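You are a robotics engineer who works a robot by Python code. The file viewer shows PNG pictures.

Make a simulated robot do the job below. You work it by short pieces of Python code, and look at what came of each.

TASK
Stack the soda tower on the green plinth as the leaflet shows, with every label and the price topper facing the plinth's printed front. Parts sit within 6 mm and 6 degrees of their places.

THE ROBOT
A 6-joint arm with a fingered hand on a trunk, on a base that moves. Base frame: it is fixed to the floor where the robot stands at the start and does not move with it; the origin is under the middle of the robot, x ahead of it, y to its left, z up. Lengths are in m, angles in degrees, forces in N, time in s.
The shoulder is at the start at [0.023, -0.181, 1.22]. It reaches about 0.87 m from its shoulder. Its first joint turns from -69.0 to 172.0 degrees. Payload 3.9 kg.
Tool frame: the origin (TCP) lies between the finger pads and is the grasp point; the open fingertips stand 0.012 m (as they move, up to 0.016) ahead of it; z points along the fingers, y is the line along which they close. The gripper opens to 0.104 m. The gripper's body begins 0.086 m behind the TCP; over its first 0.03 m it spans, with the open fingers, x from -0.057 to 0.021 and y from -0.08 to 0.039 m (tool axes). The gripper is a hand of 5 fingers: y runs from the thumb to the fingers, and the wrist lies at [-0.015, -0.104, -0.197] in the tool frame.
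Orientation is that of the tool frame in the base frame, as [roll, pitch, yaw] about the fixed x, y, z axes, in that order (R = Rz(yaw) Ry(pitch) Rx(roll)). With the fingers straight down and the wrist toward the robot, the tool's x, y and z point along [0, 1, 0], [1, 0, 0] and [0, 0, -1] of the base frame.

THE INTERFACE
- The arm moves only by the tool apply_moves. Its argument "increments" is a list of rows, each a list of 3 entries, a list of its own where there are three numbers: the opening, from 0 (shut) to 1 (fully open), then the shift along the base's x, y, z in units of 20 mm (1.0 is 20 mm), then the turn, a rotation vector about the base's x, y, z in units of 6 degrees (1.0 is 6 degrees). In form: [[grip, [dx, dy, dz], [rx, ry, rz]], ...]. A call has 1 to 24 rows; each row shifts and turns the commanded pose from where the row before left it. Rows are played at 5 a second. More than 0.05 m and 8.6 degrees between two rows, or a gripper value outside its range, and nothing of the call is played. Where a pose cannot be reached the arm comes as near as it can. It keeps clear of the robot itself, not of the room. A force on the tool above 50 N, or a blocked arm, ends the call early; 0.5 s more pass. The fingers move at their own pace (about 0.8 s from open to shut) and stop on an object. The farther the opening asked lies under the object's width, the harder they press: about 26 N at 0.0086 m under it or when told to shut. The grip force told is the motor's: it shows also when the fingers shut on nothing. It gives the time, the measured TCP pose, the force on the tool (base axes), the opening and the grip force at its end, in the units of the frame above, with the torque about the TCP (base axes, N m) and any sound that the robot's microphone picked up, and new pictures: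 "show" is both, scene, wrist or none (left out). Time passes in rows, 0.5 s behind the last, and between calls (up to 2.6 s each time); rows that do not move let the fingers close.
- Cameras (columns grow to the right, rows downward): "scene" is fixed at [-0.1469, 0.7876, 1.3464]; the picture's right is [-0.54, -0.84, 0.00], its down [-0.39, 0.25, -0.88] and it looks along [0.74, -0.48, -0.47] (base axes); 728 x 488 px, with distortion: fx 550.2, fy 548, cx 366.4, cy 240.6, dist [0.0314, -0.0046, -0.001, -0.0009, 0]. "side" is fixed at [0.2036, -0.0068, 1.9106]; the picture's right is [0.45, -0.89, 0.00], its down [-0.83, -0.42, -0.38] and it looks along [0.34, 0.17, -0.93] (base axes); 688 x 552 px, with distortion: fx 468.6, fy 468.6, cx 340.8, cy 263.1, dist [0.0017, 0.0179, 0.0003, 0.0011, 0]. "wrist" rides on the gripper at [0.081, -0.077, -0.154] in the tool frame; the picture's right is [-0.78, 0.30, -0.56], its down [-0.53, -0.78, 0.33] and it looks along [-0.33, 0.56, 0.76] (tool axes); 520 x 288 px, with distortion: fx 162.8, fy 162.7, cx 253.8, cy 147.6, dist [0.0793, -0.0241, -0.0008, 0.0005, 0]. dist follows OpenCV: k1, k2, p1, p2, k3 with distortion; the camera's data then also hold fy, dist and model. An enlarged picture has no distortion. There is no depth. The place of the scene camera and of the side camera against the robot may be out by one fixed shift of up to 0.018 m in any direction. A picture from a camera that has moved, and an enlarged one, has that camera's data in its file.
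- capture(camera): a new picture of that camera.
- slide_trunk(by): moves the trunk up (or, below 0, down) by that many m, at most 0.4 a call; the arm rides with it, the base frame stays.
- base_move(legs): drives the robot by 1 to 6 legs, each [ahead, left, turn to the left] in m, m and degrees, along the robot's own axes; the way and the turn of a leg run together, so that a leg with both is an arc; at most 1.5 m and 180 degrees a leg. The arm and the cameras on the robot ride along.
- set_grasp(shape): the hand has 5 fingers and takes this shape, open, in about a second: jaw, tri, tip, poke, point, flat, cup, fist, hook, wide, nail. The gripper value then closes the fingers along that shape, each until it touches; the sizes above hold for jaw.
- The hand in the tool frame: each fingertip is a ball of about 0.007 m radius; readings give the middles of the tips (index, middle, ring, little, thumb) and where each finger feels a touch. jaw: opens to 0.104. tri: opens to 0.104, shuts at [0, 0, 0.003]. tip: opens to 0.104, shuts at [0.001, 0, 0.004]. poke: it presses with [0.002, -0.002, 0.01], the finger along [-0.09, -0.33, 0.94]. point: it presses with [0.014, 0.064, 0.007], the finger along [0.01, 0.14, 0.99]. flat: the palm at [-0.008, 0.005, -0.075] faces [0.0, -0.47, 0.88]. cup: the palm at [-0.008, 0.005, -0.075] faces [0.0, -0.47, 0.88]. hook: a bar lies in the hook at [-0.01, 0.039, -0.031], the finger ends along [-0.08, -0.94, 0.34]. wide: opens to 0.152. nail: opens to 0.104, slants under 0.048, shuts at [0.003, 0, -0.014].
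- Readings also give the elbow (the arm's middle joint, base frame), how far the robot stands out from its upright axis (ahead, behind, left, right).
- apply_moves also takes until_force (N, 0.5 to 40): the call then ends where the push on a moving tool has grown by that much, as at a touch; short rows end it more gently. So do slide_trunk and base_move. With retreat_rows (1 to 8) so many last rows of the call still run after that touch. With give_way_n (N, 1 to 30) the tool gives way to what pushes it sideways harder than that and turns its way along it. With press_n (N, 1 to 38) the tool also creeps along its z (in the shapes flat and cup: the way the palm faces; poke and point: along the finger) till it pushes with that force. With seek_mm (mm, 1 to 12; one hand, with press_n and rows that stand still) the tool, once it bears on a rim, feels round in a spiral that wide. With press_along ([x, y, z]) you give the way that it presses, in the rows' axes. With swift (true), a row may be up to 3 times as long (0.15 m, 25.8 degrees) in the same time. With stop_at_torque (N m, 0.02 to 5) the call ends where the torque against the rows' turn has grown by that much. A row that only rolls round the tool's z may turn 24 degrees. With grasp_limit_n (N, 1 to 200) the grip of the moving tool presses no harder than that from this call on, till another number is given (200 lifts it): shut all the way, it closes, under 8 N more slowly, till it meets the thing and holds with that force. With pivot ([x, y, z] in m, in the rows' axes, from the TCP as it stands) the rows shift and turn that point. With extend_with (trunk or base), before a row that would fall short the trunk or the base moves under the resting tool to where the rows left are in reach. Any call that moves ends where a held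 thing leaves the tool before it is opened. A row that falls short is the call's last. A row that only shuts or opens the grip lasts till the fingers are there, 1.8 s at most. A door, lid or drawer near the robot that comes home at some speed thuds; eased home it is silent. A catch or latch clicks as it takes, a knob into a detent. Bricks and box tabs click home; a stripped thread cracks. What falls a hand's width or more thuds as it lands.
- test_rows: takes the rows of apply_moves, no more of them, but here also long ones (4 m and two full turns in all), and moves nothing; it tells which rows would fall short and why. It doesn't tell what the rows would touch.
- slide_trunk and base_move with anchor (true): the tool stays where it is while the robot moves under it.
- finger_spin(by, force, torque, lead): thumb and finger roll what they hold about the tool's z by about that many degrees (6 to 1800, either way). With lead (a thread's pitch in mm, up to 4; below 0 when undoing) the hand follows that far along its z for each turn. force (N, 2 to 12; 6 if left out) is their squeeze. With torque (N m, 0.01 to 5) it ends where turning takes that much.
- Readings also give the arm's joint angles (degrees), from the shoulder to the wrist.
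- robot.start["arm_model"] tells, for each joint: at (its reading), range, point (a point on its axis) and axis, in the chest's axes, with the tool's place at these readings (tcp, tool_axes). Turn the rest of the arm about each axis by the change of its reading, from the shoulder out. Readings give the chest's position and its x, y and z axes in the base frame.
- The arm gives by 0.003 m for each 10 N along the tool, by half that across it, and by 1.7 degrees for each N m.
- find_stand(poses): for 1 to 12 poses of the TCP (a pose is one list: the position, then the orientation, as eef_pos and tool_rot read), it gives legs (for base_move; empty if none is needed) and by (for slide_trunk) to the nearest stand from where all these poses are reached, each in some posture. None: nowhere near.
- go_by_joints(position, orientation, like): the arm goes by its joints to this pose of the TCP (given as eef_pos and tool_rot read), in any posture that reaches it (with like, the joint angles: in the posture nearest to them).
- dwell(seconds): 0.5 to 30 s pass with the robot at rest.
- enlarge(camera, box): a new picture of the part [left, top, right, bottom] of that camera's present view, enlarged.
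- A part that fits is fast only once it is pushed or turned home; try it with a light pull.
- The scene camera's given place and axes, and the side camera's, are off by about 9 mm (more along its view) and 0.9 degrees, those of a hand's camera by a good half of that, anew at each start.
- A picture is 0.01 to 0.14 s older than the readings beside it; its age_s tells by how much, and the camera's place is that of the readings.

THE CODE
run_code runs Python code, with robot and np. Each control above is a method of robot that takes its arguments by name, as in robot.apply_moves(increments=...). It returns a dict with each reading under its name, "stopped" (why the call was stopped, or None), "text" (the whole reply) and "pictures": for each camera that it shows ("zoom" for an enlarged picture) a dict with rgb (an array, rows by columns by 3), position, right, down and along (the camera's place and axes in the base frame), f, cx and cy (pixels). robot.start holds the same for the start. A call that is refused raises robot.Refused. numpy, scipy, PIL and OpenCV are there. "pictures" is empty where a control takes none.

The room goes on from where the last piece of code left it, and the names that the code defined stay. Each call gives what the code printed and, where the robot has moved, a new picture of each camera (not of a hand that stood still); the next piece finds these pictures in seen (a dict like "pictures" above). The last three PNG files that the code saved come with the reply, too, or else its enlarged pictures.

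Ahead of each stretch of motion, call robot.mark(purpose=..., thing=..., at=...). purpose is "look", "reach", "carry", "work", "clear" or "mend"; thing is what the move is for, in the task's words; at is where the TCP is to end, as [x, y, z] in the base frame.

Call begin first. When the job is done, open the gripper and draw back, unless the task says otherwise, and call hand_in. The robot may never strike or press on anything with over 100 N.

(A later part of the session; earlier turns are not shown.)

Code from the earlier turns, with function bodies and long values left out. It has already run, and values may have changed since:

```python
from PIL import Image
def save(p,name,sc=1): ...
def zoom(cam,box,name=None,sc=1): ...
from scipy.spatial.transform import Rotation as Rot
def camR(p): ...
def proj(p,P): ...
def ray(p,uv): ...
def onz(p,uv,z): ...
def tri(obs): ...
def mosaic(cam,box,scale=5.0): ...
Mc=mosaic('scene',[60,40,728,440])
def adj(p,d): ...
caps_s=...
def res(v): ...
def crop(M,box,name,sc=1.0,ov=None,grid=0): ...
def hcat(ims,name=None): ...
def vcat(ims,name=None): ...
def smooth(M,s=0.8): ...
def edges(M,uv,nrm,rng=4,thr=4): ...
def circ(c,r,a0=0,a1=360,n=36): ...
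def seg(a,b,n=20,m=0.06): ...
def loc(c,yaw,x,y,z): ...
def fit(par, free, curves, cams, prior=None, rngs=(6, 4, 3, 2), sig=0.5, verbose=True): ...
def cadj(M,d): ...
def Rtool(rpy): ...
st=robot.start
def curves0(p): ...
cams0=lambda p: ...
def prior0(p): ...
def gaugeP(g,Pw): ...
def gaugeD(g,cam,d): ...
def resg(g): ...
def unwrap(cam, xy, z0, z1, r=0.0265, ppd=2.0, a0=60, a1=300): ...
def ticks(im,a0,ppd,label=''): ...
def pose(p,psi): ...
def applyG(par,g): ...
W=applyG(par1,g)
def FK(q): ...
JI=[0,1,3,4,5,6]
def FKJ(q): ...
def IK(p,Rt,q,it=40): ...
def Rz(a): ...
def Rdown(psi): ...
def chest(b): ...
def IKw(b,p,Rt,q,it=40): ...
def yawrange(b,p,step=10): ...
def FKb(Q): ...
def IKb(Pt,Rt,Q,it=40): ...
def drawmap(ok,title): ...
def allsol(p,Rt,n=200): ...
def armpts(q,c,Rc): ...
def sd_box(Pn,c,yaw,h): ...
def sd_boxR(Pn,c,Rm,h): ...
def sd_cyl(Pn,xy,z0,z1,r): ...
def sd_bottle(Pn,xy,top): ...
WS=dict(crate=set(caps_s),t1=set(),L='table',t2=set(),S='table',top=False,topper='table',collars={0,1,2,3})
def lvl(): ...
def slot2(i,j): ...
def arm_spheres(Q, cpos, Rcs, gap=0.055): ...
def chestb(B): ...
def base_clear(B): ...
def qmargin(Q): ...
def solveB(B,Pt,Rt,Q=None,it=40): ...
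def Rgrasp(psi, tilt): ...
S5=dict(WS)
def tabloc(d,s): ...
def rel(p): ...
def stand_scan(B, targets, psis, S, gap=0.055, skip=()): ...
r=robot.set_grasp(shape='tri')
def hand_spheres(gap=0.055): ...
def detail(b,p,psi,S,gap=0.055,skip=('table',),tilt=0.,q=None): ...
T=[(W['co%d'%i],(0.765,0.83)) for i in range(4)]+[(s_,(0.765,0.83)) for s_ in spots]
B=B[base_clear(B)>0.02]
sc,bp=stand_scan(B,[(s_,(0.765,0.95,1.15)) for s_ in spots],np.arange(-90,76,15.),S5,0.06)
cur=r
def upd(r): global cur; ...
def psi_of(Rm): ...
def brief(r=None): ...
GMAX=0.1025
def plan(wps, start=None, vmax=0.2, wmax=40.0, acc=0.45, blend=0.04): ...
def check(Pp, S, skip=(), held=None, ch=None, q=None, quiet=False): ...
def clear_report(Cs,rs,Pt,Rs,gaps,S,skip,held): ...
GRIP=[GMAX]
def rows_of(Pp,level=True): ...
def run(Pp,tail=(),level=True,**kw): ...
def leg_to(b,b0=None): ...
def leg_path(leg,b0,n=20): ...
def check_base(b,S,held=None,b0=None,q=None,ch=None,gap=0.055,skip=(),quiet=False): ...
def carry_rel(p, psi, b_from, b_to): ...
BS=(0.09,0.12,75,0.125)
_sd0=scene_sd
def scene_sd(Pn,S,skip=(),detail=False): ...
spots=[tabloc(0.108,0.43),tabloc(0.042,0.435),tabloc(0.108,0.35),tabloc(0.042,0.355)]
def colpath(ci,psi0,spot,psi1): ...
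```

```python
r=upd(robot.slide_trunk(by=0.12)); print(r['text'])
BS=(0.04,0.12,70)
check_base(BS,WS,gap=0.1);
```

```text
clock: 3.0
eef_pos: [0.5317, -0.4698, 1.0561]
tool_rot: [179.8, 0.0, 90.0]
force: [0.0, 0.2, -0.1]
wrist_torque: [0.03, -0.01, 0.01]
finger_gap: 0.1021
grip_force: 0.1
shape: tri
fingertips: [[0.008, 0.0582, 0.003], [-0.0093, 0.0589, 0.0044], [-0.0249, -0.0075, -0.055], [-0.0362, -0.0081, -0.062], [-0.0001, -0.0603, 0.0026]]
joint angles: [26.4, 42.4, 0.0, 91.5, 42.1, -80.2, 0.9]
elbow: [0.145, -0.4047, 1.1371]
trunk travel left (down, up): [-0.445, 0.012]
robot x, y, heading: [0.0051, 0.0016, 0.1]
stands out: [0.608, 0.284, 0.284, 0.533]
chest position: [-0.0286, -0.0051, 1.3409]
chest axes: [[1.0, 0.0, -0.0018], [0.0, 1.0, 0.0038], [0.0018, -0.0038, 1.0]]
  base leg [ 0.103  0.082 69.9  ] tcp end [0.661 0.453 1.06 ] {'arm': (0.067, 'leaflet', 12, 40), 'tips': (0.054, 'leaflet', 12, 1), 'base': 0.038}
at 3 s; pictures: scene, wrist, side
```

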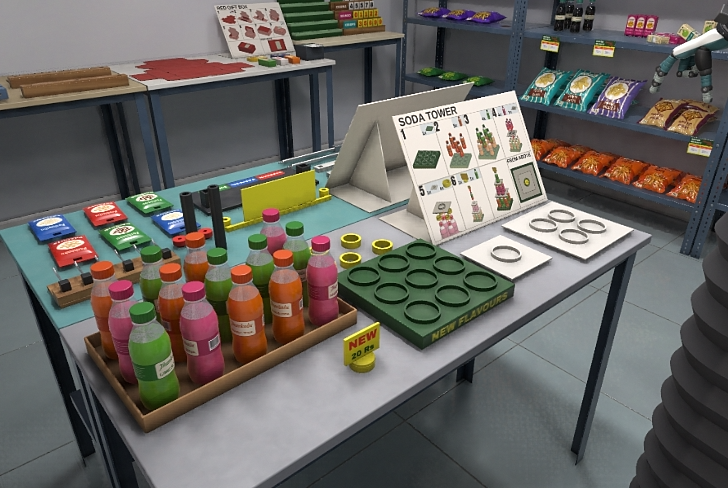

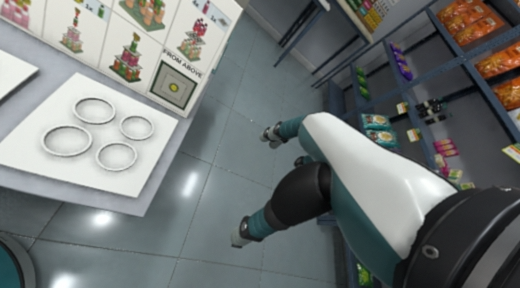

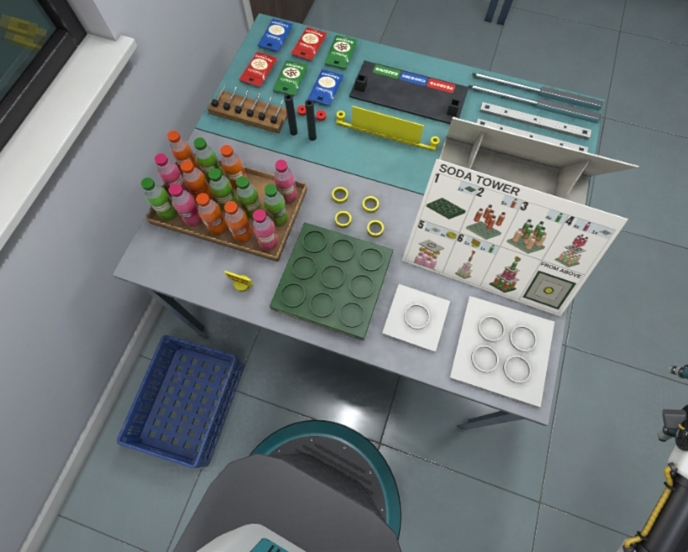

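```python
OBS=[]
def wzoom(box):
    z=robot.enlarge(camera='wrist',box=[int(b) for b in box])['pictures']['zoom']; z=dict(z); z['reading']={k:cur[k] for k in ('eef_pos','tool_rot','robot x, y, heading','fingertips')}; return z
w1=wzoom([0,50,240,200]); print({k:v for k,v in w1.items() if k!='rgb'},w1['rgb'].shape); save(w1,'a.png',2)
h1=zoom('scene',[630,20,728,110]); h1['reading']=w1['reading']
ch0=np.array(cur['chest position'])-np.r_[cur['robot x, y, heading'][:2],0]; Rc0=np.array(cur['chest axes']).T
robot.mark(purpose='reach',thing='yellow collar',at=[float(W['co0'][0]),float(W['co0'][1]),0.765])
r=upd(robot.base_move(legs=[leg_to(BS)])); print(r['text'])
```

```text
{'position': array([ 0.4549, -0.3896,  1.2106]), 'right': array([ 0.295 , -0.7751,  0.5588]), 'down': array([-0.7755, -0.5359, -0.3339]), 'along': array([ 0.5582, -0.3349, -0.7591]), 'f': 319.5, 'cx': 511.8, 'cy': 186.7, 'age_s': 0.072, 'reading': {'eef_pos': [0.5317, -0.4698, 1.0561], 'tool_rot': [179.8, 0.0, 90.0], 'robot x, y, heading': [0.0051, 0.0016, 0.1], 'fingertips': [[0.008, 0.0582, 0.003], [-0.0093, 0.0589, 0.0044], [-0.0249, -0.0075, -0.055], [-0.0362, -0.0081, -0.062], [-0.0001, -0.0603, 0.0026]]}} (289, 520, 3)
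clock: 6.4
eef_pos: [0.668, 0.4424, 1.0576]
tool_rot: [179.9, -0.2, 158.9]
force: [0.1, -1.1, 0.4]
wrist_torque: [-0.01, -0.02, 0.01]
finger_gap: 0.1021
grip_force: 0.2
shape: tri
fingertips: [[0.008, 0.0582, 0.003], [-0.0093, 0.0589, 0.0044], [-0.0249, -0.0075, -0.055], [-0.0362, -0.0081, -0.062], [-0.0001, -0.0603, 0.0026]]
joint angles: [26.6, 42.4, 0.0, 91.5, 42.1, -80.5, 0.9]
elbow: [0.4639, 0.11, 1.1373]
trunk travel left (down, up): [-0.444, 0.013]
robot x, y, heading: [0.0345, 0.1172, 68.6]
stands out: [0.607, 0.322, 0.285, 0.534]
chest position: [0.0309, 0.0895, 1.3419]
chest axes: [[0.3618, 0.9322, -0.0015], [-0.9322, 0.3618, 0.0042], [0.0045, -0.0001, 1.0]]
at 6 s; pictures: scene, wrist, side, a.png
```

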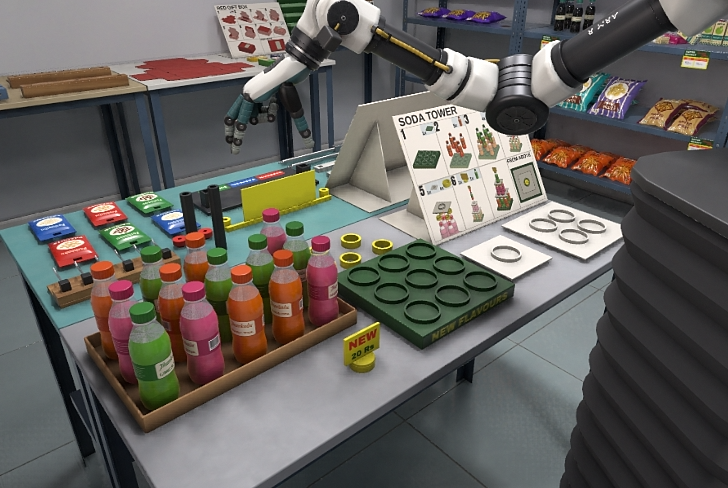

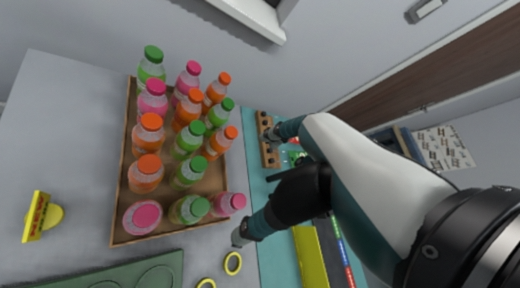

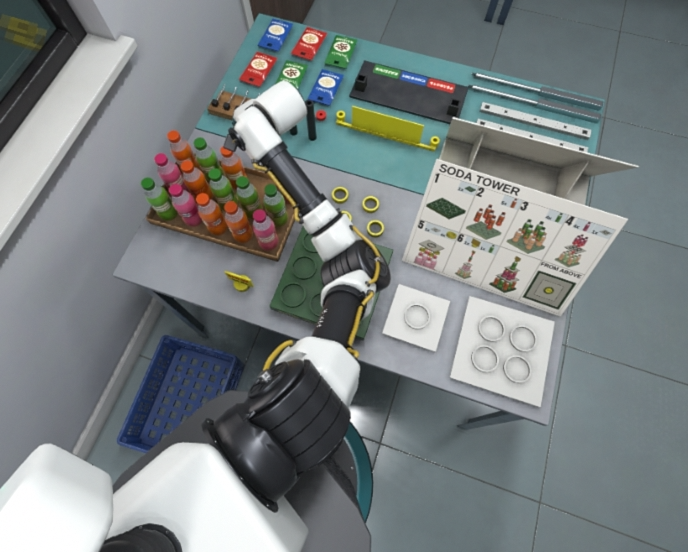

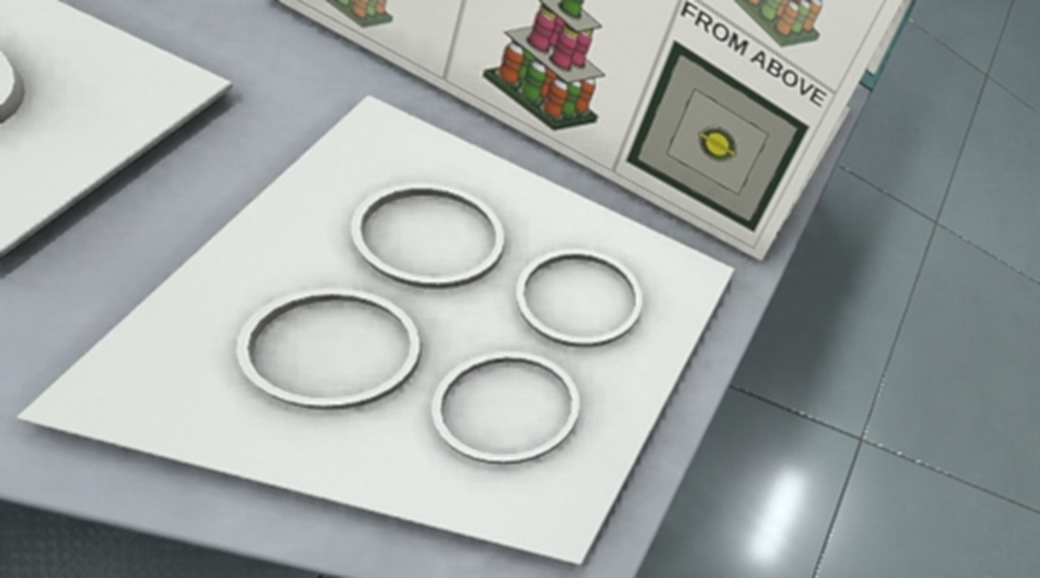

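```python
def tipsW(rd=None):
    rd=rd or cur; return np.array(rd['eef_pos'])+np.array(rd['fingertips'])@Rtool(rd['tool_rot']).T
def wadj(z,d):
    smooth(z); M=camR(z); q=dict(z); q['position']=np.array(z['position'])+M.T@d[:3]
    M2=Rot.from_rotvec(d[3:6]).as_matrix().T@M; q['right'],q['down'],q['along']=M2; q['src']=z; return q
w2=wzoom([110,40,260,150]); w3=wzoom([90,135,260,288]); w4=wzoom([205,110,335,260]); w5=wzoom([0,170,130,288])
h2=zoom('scene',[205,70,330,165]); h2['reading']=w2['reading']
T=tipsW(); ov=[circ(np.r_[W['k'+k],W['capz']],0.015,n=16)[0] for k in caps_s]+[circ(np.r_[W['co%d'%i],W['cz']],0.0226,n=16)[0] for i in range(4)]
ov=np.vstack(ov+[T])
hcat([crop(w2,[0,0,999,999],None,1.5,[(proj(w2,ov),(255,255,255))]),crop(w3,[0,0,999,999],None,1.5,[(proj(w3,ov),(255,255,255))])],'a.png')
crop(w4,[0,0,999,999],'b.png',2.5,[(proj(w4,T),(255,0,0))])
crop(h2,[0,0,999,999],'c.png',2,[(proj(adj(h2,W['dC']),T),(255,0,0))]); print(proj(adj(h2,W['dC']),T)*2,proj(w4,T)*2.5,h2['f'],w4['f'])
```

```text
[[ 430.1143  827.4763]
 [ 426.8092  802.5986]
 [ 815.3648  387.1832]
 [ 811.9802  326.3   ]
 [1179.851   765.8067]] [[608.4015 139.8458]
 [652.8837 173.8535]
 [831.4185 385.7136]
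 [902.8156 411.1812]
 [474.7903 619.5258]] 2810.1 320.7
at 6 s; pictures: a.png, b.png, c.png
```

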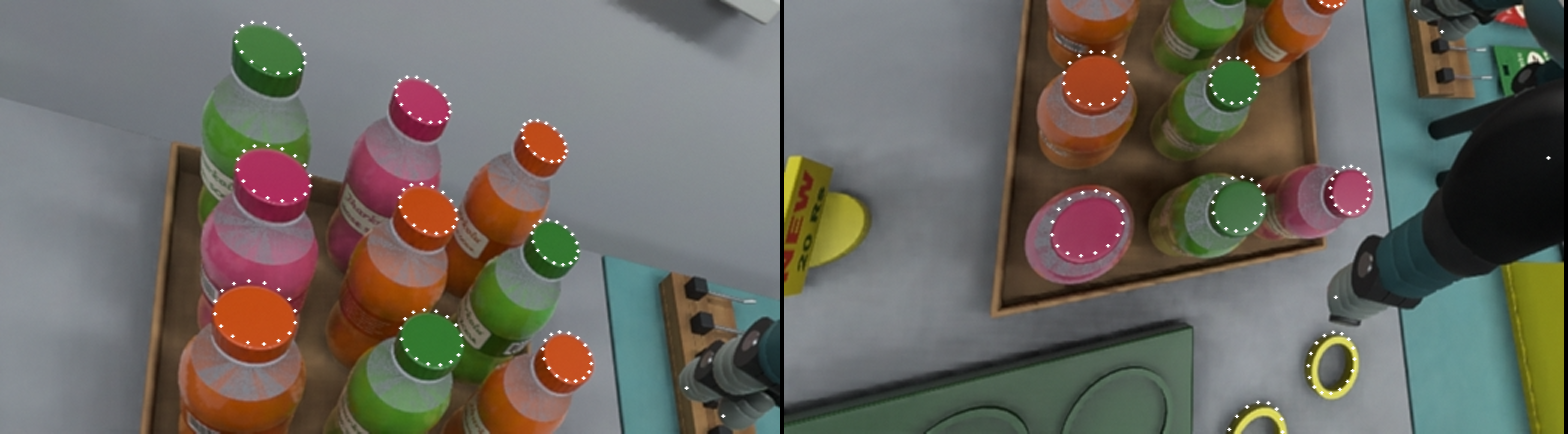

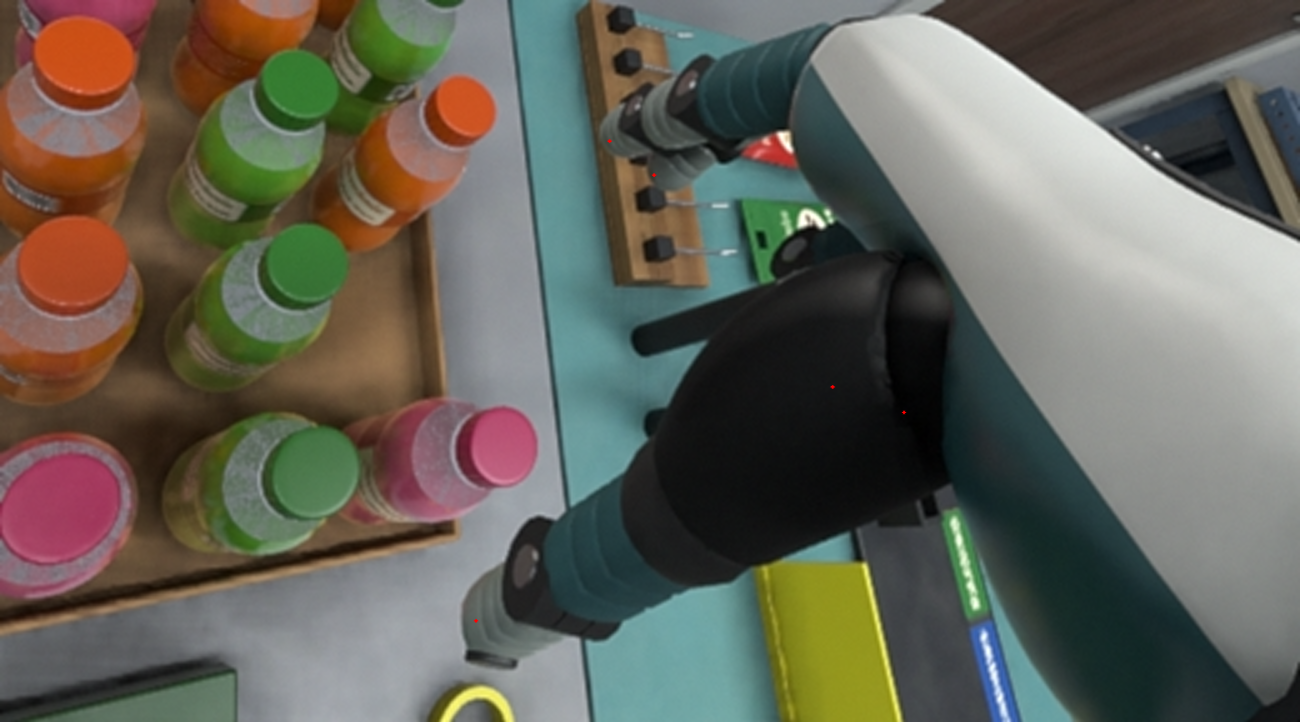

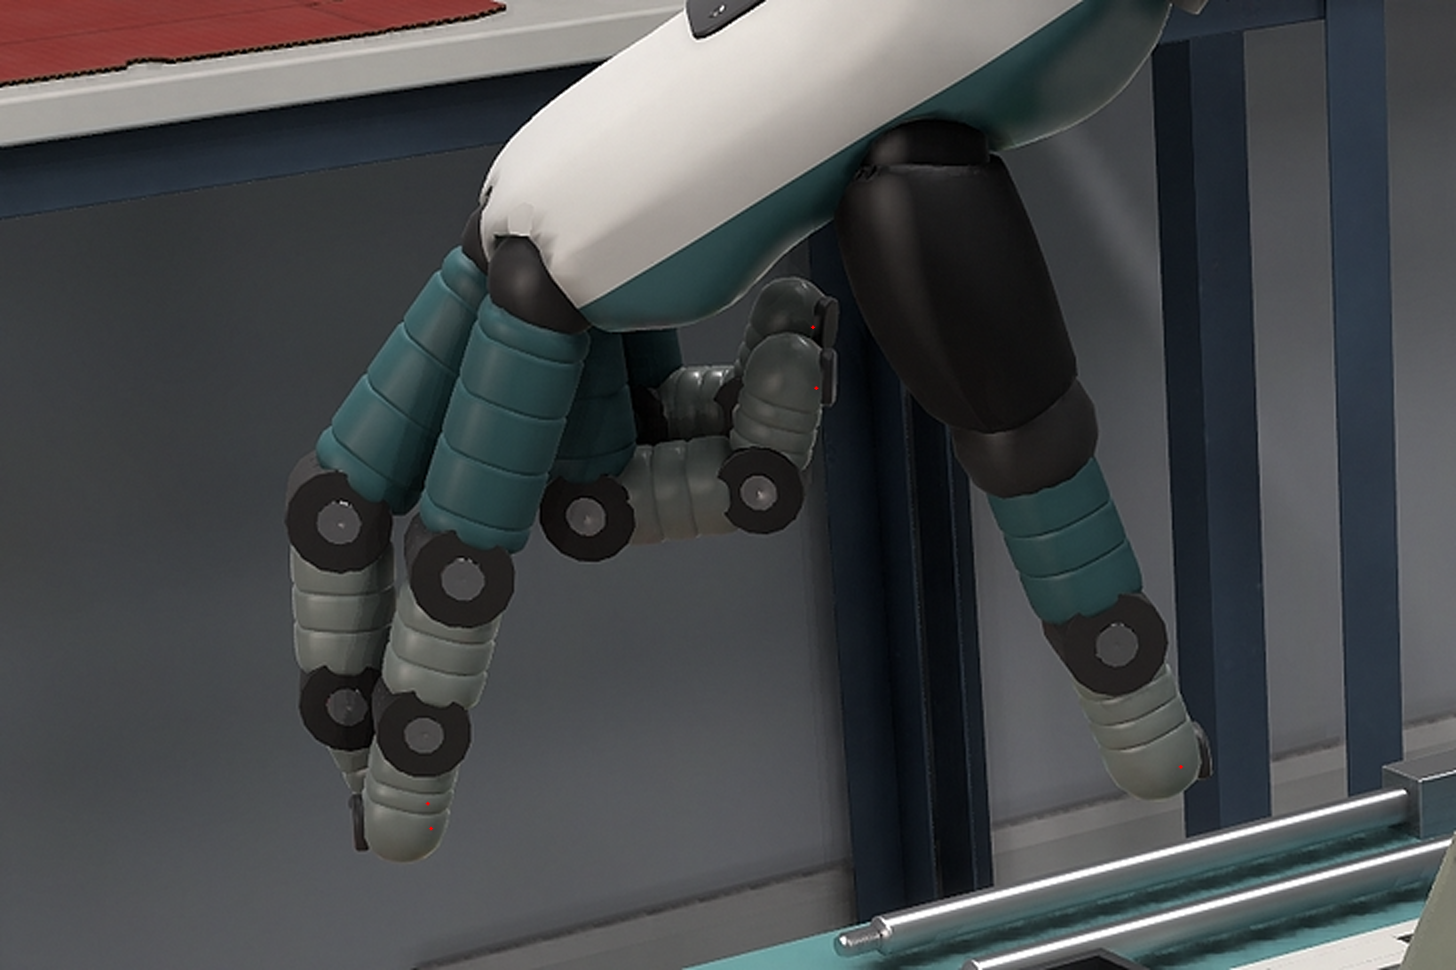

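```python
h0=dict(Mc); h0['reading']={k:st[k] for k in ('eef_pos','tool_rot','robot x, y, heading','fingertips')}
def ballarc(cam,t,dist_dir,r,span=65,n=14):
    v=t-cam['position']; v/=np.linalg.norm(v); a=dist_dir-v*(dist_dir@v); a/=np.linalg.norm(a); b=np.cross(v,a)
    th=np.radians(np.linspace(-span,span,n))[:,None]
    return t+r*(np.cos(th)*a+np.sin(th)*b), -np.sin(th)*a+np.cos(th)*b
def tiparcs(cam,rd,p,which=(0,4)):
    T=tipsW(rd); Rr=Rtool(rd['tool_rot']); return [ballarc(cam,T[i],Rr[:,2],p['rt'] if i==4 else p['rf']) for i in which]
def worldcurves(p,what):
    C=[]
    def sq(c,yaw,a,z,idx):
        cs=[loc(c,yaw,*xy,z) for xy in [(-a,a),(-a,-a),(a,-a),(a,a)]]
        for i in idx: C.append(seg(cs[i],cs[(i+1)%4],20))
    for w in what:
        if w=='L': sq(p['Lc'],p['Lyaw'],p['La'],p['tz'],[1,2,3])
        elif w=='Lr': C+=[circ(loc(p['Lc'],p['Lyaw'],i*p['Ls'],j*p['Ls'],p['tz']+p['trh']),p['tri'],-120,0,10) for i in(-1,1) for j in (-1,1)]
        elif w[0]=='k': C.append(circ(np.r_[p[w],p['capz']],p['capr'],n=16))
        elif w[:2]=='co': C+=[circ(np.r_[p[w],p['cz']],p['cro'],n=16),circ(np.r_[p[w],p['cz']],p['cri'],n=16)]
        elif w[:2]=='pl': sq(p['pc'],p['pyaw'],p['pa'],p['pz'],[int(c) for c in w[2:]])
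    return C
W0=dict(W)
WOBS={'w1':(w1,['L','Lr'],()),'w2':(w2,['k'+k for k in ['f1','f2','f3','m1','m2','m3','b1','b2','b3']],()),'w3':(w3,['kf4','kf5','km4','km5','kb5','co0','pl3'],()),'w4':(w4,['km4','km5','kb5','kb3','km3'],(0,4))}
HOBS={'h0':h0,'h1':h1,'h2':h2}
def camsJ(p):
    dC=gaugeD(p['g'],'scene',W0['dC']); d={k:wadj(v[0],p['dW']) for k,v in WOBS.items()}
    d.update({k:cadj(v,dC) for k,v in HOBS.items()}); return d
def curvesJ(p):
    Cm=camsJ(p); C=[]
    for k,(z,what,tp) in WOBS.items():
        for Pn,T_ in worldcurves(W0,what): C.append((k,gaugeP(p['g'],Pn),T_))
        for a in tiparcs(Cm[k],z['reading'],p,tp): C.append((k,*a))
    for k,z in HOBS.items():
        for a in tiparcs(Cm[k],z['reading'],p): C.append((k,*a))
    return C
def priorJ(p): return np.r_[p['g'][:3]/0.006,p['g'][3]/0.008,p['g'][4]/0.004,p['g'][5:]/0.002,p['dW'][:3]/0.004,p['dW'][3:]/0.006,(p['rf']-0.007)/0.0005,(p['rt']-0.0078)/0.0005]
pJ=dict(g=np.array([-0.0024,-0.0037,0,0.005,0,0,0]),dW=np.array([-0.004,0,0,0,0,0]),rf=0.007,rt=0.0078)
pJ['g'][3]=-0.005; pJ['g'][:2]=[-0.0015,-0.002]
pJ,G=fit(pJ,['g','dW','rf','rt'],curvesJ,camsJ,priorJ,rngs=(9,6,4,3,2),sig=0.7); print(pJ)
Cm=camsJ(pJ)
def show(k,sc=1.5,box=None,c=(255,0,0)): return crop(Cm[k],box or [0,0,4000,4000],None,sc,[(proj(Cm[k],G[k][0]),c)])
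vcat([hcat([show('w1'),show('w2',c=(255,255,255))]),hcat([show('w3',c=(255,255,255)),show('w4')])],'a.png')
hcat([show('h0',2,[2850,450,3200,620]),show('h1',1.3),],'b.png'); Image.fromarray(show('h2',2)).save('c.png')
```

```text
rng 9 n 556 rms 1.39
rng 6 n 553 rms 1.164
rng 4 n 557 rms 1.027
rng 3 n 558 rms 0.874
rng 2 n 558 rms 0.663
{'g': array([-0.0025, -0.0021, -0.0002,  0.0006, -0.0066, -0.0005,  0.0023]), 'dW': array([-0.0037,  0.0029,  0.003 ,  0.0024, -0.0051,  0.0074]), 'rf': np.float64(0.007369474278611312), 'rt': np.float64(0.007561662955819248)}
at 6 s; pictures: a.png, b.png, c.png
```

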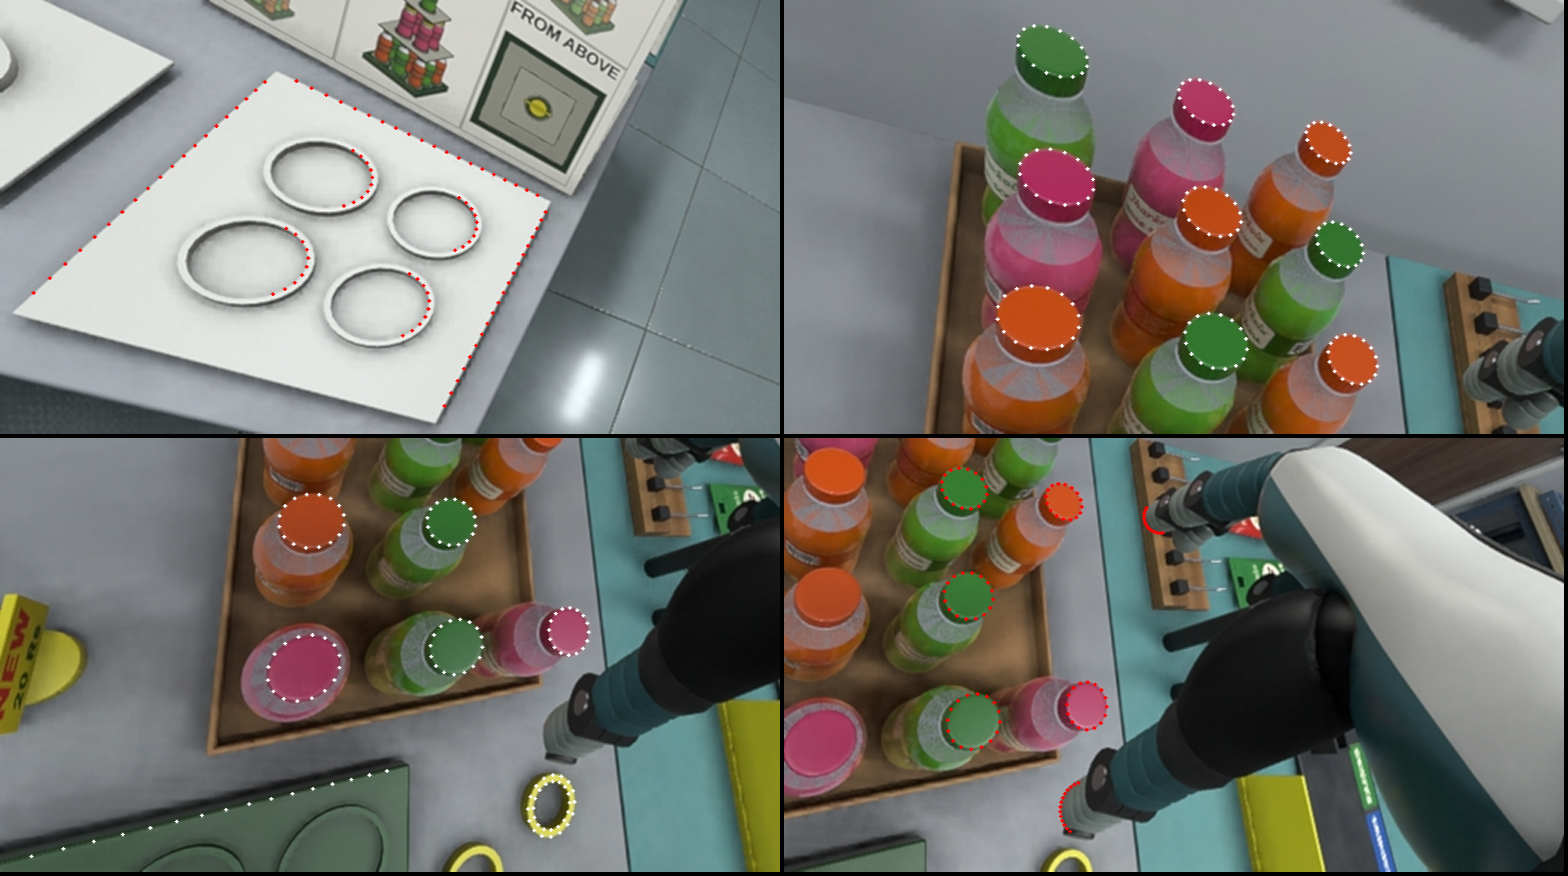

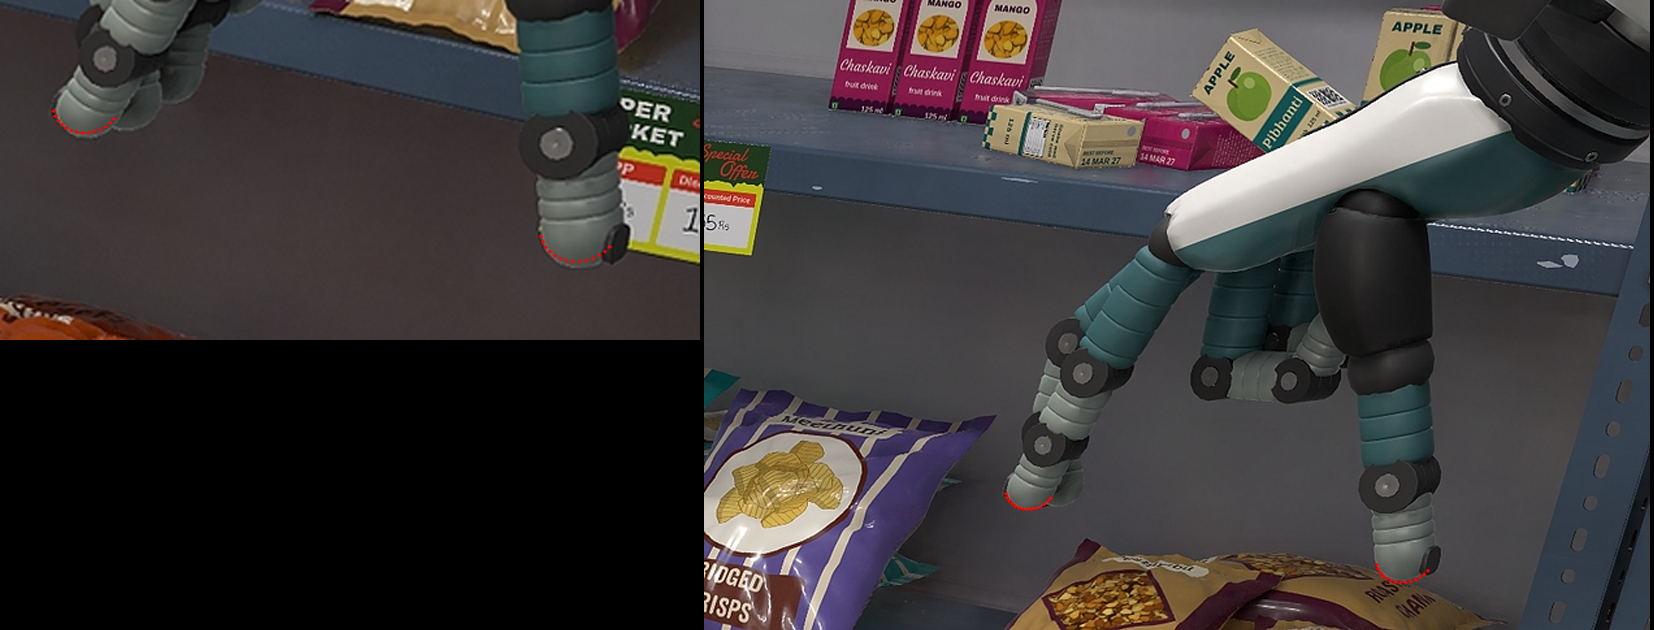

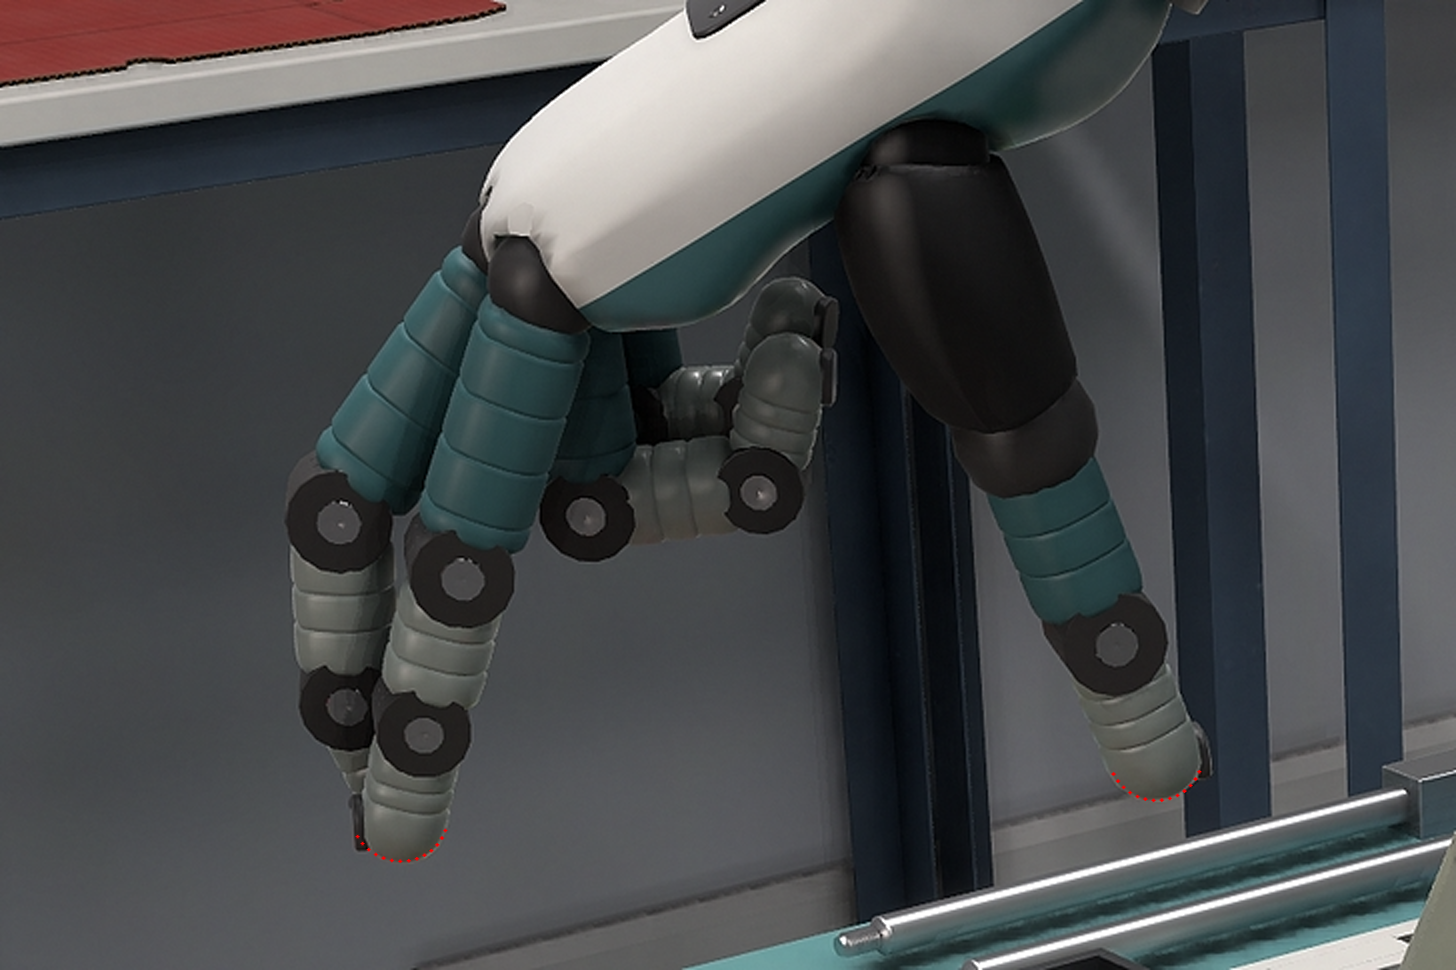

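```python
W=applyG(W0,pJ['g']); W['dW']=pJ['dW']; W['rf']=0.0073; W['rt']=0.0076
for k in ['pc','pz','tz','cz','capz','Lc','Sc','co0','co1','co2','co3','ps']: print(k,W[k])
WS['colpos']={i:W['co%d'%i] for i in range(4)}
a=W['co0']
Pp=plan([dict(p=np.r_[a+[-0.02,0.01],0.93],psi=36,g=0.075,b=0.08),dict(p=np.r_[a,0.795],psi=30,g=0.06)])
ok,Qs,out=check(Pp,WS); t=robot.test_rows(increments=rows_of(Pp)); print(t['text'])
```

```text
pc [0.5589 0.2064]
pz 0.779513421105391
tz 0.7611845868322981
cz 0.7652145727710065
capz 0.9149575099921694
Lc [ 0.5882 -0.247 ]
Sc [ 0.5662 -0.0266]
co0 [0.7919 0.305 ]
co1 [0.8035 0.2158]
co2 [0.728  0.2627]
co3 [0.7424 0.1721]
ps 0.0779598774415348
  rows 11 IK True qmargin 11 dq/row 12 qend [27, 35, 33, 25, -32, 13] {'arm': (0.042, ('col', 0), 22, 37), 'tips': (0.021, ('col', 0), 22, 1)}
every row is in reach
fingertips at the last pose, as now bent (base frame): [[0.836, 0.342, 0.794], [0.845, 0.328, 0.793], [0.796, 0.281, 0.852], [0.799, 0.271, 0.859], [0.737, 0.276, 0.795]]
at 6 s; pictures: scene, wrist, side
```

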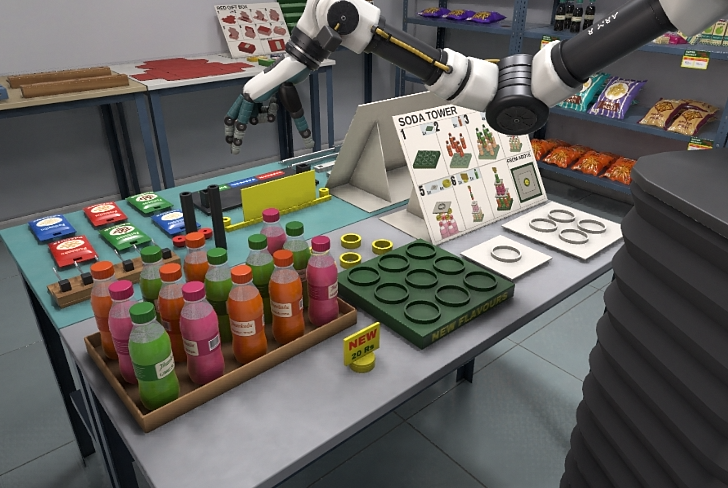

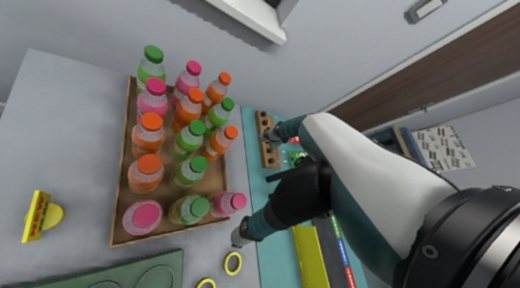

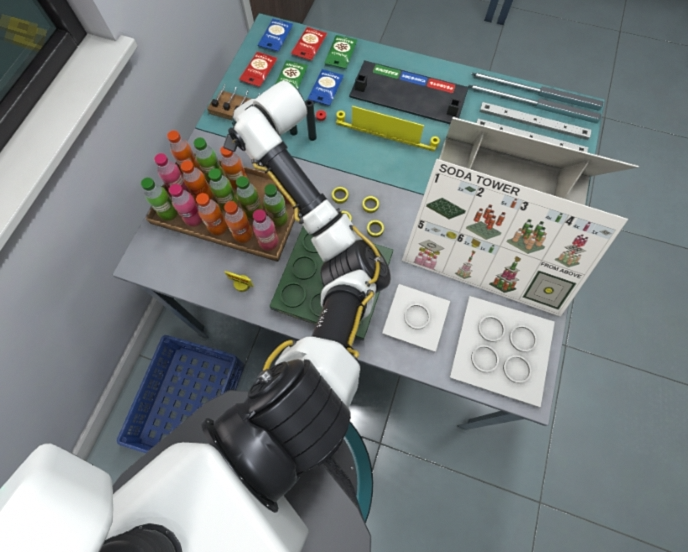

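```python
bb=list(cur['robot x, y, heading'])
for dz in (0,-0.03,-0.05):
    print(dz,[ (i,ps,detail(bb+[dz],np.r_[W['co%d'%i],0.763],ps,WS,0.058,skip=('table',('col',i)))[:2]) for i,ps in [(0,22),(0,30),(1,10),(2,45),(3,-28)]])
    print('   ',[detail(bb+[dz],np.r_[s_,0.763],65,WS,0.058)[:2] for s_ in spots])
Pp2=plan([dict(p=np.r_[a+[-0.02,0.01],0.93],psi=30,g=0.075,b=0.08),dict(p=np.r_[a,0.763],psi=24,g=0.06)])
print(robot.test_rows(increments=rows_of(Pp2))['text'])
```

```text
0 [(0, 22, (False, [43, 30, 3, 12, -18, 20])), (0, 30, (False, [44, 32, 3, 28, -18, -2])), (1, 10, (True, [25, 36, 23, 11, -26, 41])), (2, 45, (True, [5, 38, 57, 38, -32, 4])), (3, -28, (True, [8, 33, 51, -4, -61, 94]))]
    [(True, [36, -4, 31, -11, -31, 12]), (True, [28, -10, 44, -20, -37, 18]), (True, [18, 0, 62, -3, -44, 5]), (True, [12, -7, 69, -13, -45, 9])]
-0.03 [(0, 22, (True, [32, 33, 27, 13, -31, 26])), (0, 30, (True, [32, 34, 27, 25, -30, 10])), (1, 10, (True, [15, 39, 42, 13, -37, 46])), (2, 45, (True, [1, 42, 65, 37, -36, 11])), (3, -28, (True, [4, 36, 61, -1, -67, 93]))]
    [(True, [33, -4, 45, -9, -41, 10]), (True, [26, -11, 54, -18, -44, 14]), (True, [17, 0, 70, -3, -50, 5]), (True, [12, -8, 76, -12, -51, 7])]
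-0.05 [(0, 22, (True, [26, 35, 39, 14, -38, 30])), (0, 30, (True, [25, 36, 39, 24, -37, 16])), (1, 10, (True, [11, 41, 50, 15, -42, 48])), (2, 45, (True, [-2, 44, 70, 37, -38, 15])), (3, -28, (True, [1, 39, 66, 2, -71, 94]))]
    [(True, [31, -4, 51, -9, -46, 9]), (True, [25, -11, 59, -18, -48, 12]), (True, [17, 0, 74, -3, -54, 4]), (True, [11, -8, 80, -12, -55, 6])]
would fall short: row 12 (row 12: the arm is stretched; short by 0.008 m and 0.0 degrees; the last pose is in reach with the trunk moved by -0.1 m; with extend_with the robot looks for a place from which the rows are in reach)
fingertips at the last pose, as now bent (base frame): [[0.839, 0.337, 0.762], [0.847, 0.322, 0.761], [0.793, 0.281, 0.82], [0.796, 0.27, 0.827], [0.735, 0.282, 0.763]]
at 6 s; pictures: scene, wrist, side
```

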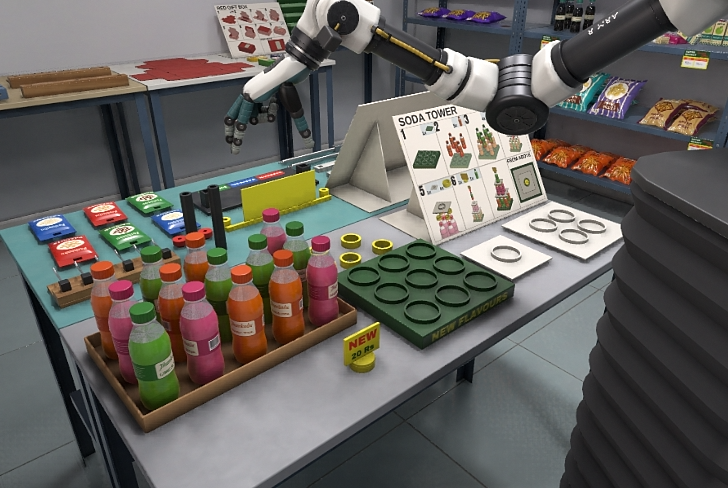

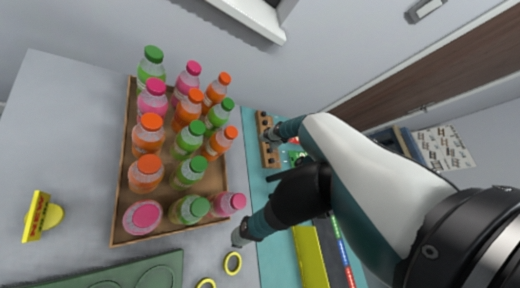

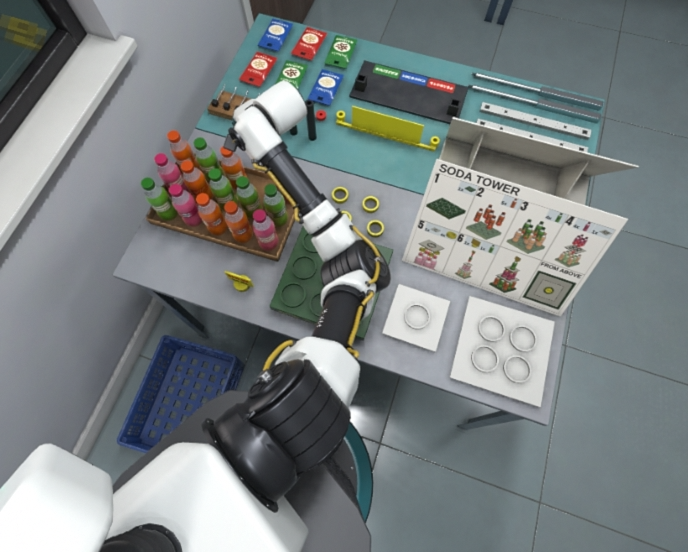

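```python
r=upd(robot.slide_trunk(by=-0.05)); brief()
Pp=plan([dict(p=np.r_[a+[-0.02,0.01],0.93],psi=36,g=0.075,b=0.08),dict(p=np.r_[a,0.79],psi=28,g=0.06)])
ok,Qs,out=check(Pp,WS)
if ok and out['arm'][0]>0.015:
    r=run(Pp); print(r['fingertips'])
    w6=wzoom([180,130,340,260]); save(w6,'a.png',2); h3=zoom('scene',[270,170,400,270],'b.png',1.5); h3['reading']=w6['reading']
```

```text
t 7.7 tcp [0.6668, 0.4429, 1.0093] rot [179.9, -0.1, 158.9] psi 68.9 F [-0.1, 0.0, -0.2] gap 0.1021 gf 0.1 q [26.5, 43.1, 0.0, 92.2, 42.6, -80.3, 1.5] base [0.0345, 0.1172, 68.6] ch [0.0316, 0.0922, 1.2915]  
  rows 10 IK True qmargin 31 dq/row 9 qend [18, 39, 53, 23, -43, 25] {'arm': (0.038, ('col', 0), 20, 37), 'tips': (0.017, ('col', 0), 20, 1)}
t 10.3 tcp [0.7917, 0.3067, 0.7885] rot [179.9, 0.1, 117.8] psi 27.8 F [0.3, -0.3, 0.5] gap 0.0605 gf 0.0 q [17.7, 39.3, 0.0, 53.7, 21.9, -43.8, 26.7] base [0.0345, 0.1172, 68.6] ch [0.0321, 0.0917, 1.2917]  
    ["joints allow a turn about the tool's z of: [60.0, -30.0]"]
[[0.0098, 0.0376, 0.0039], [-0.0087, 0.0373, 0.0036], [-0.0249, -0.0075, -0.055], [-0.0375, -0.008, -0.0613], [0.0005, -0.0376, 0.0027]]
at 10 s; pictures: scene, wrist, side, a.png, b.png
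```

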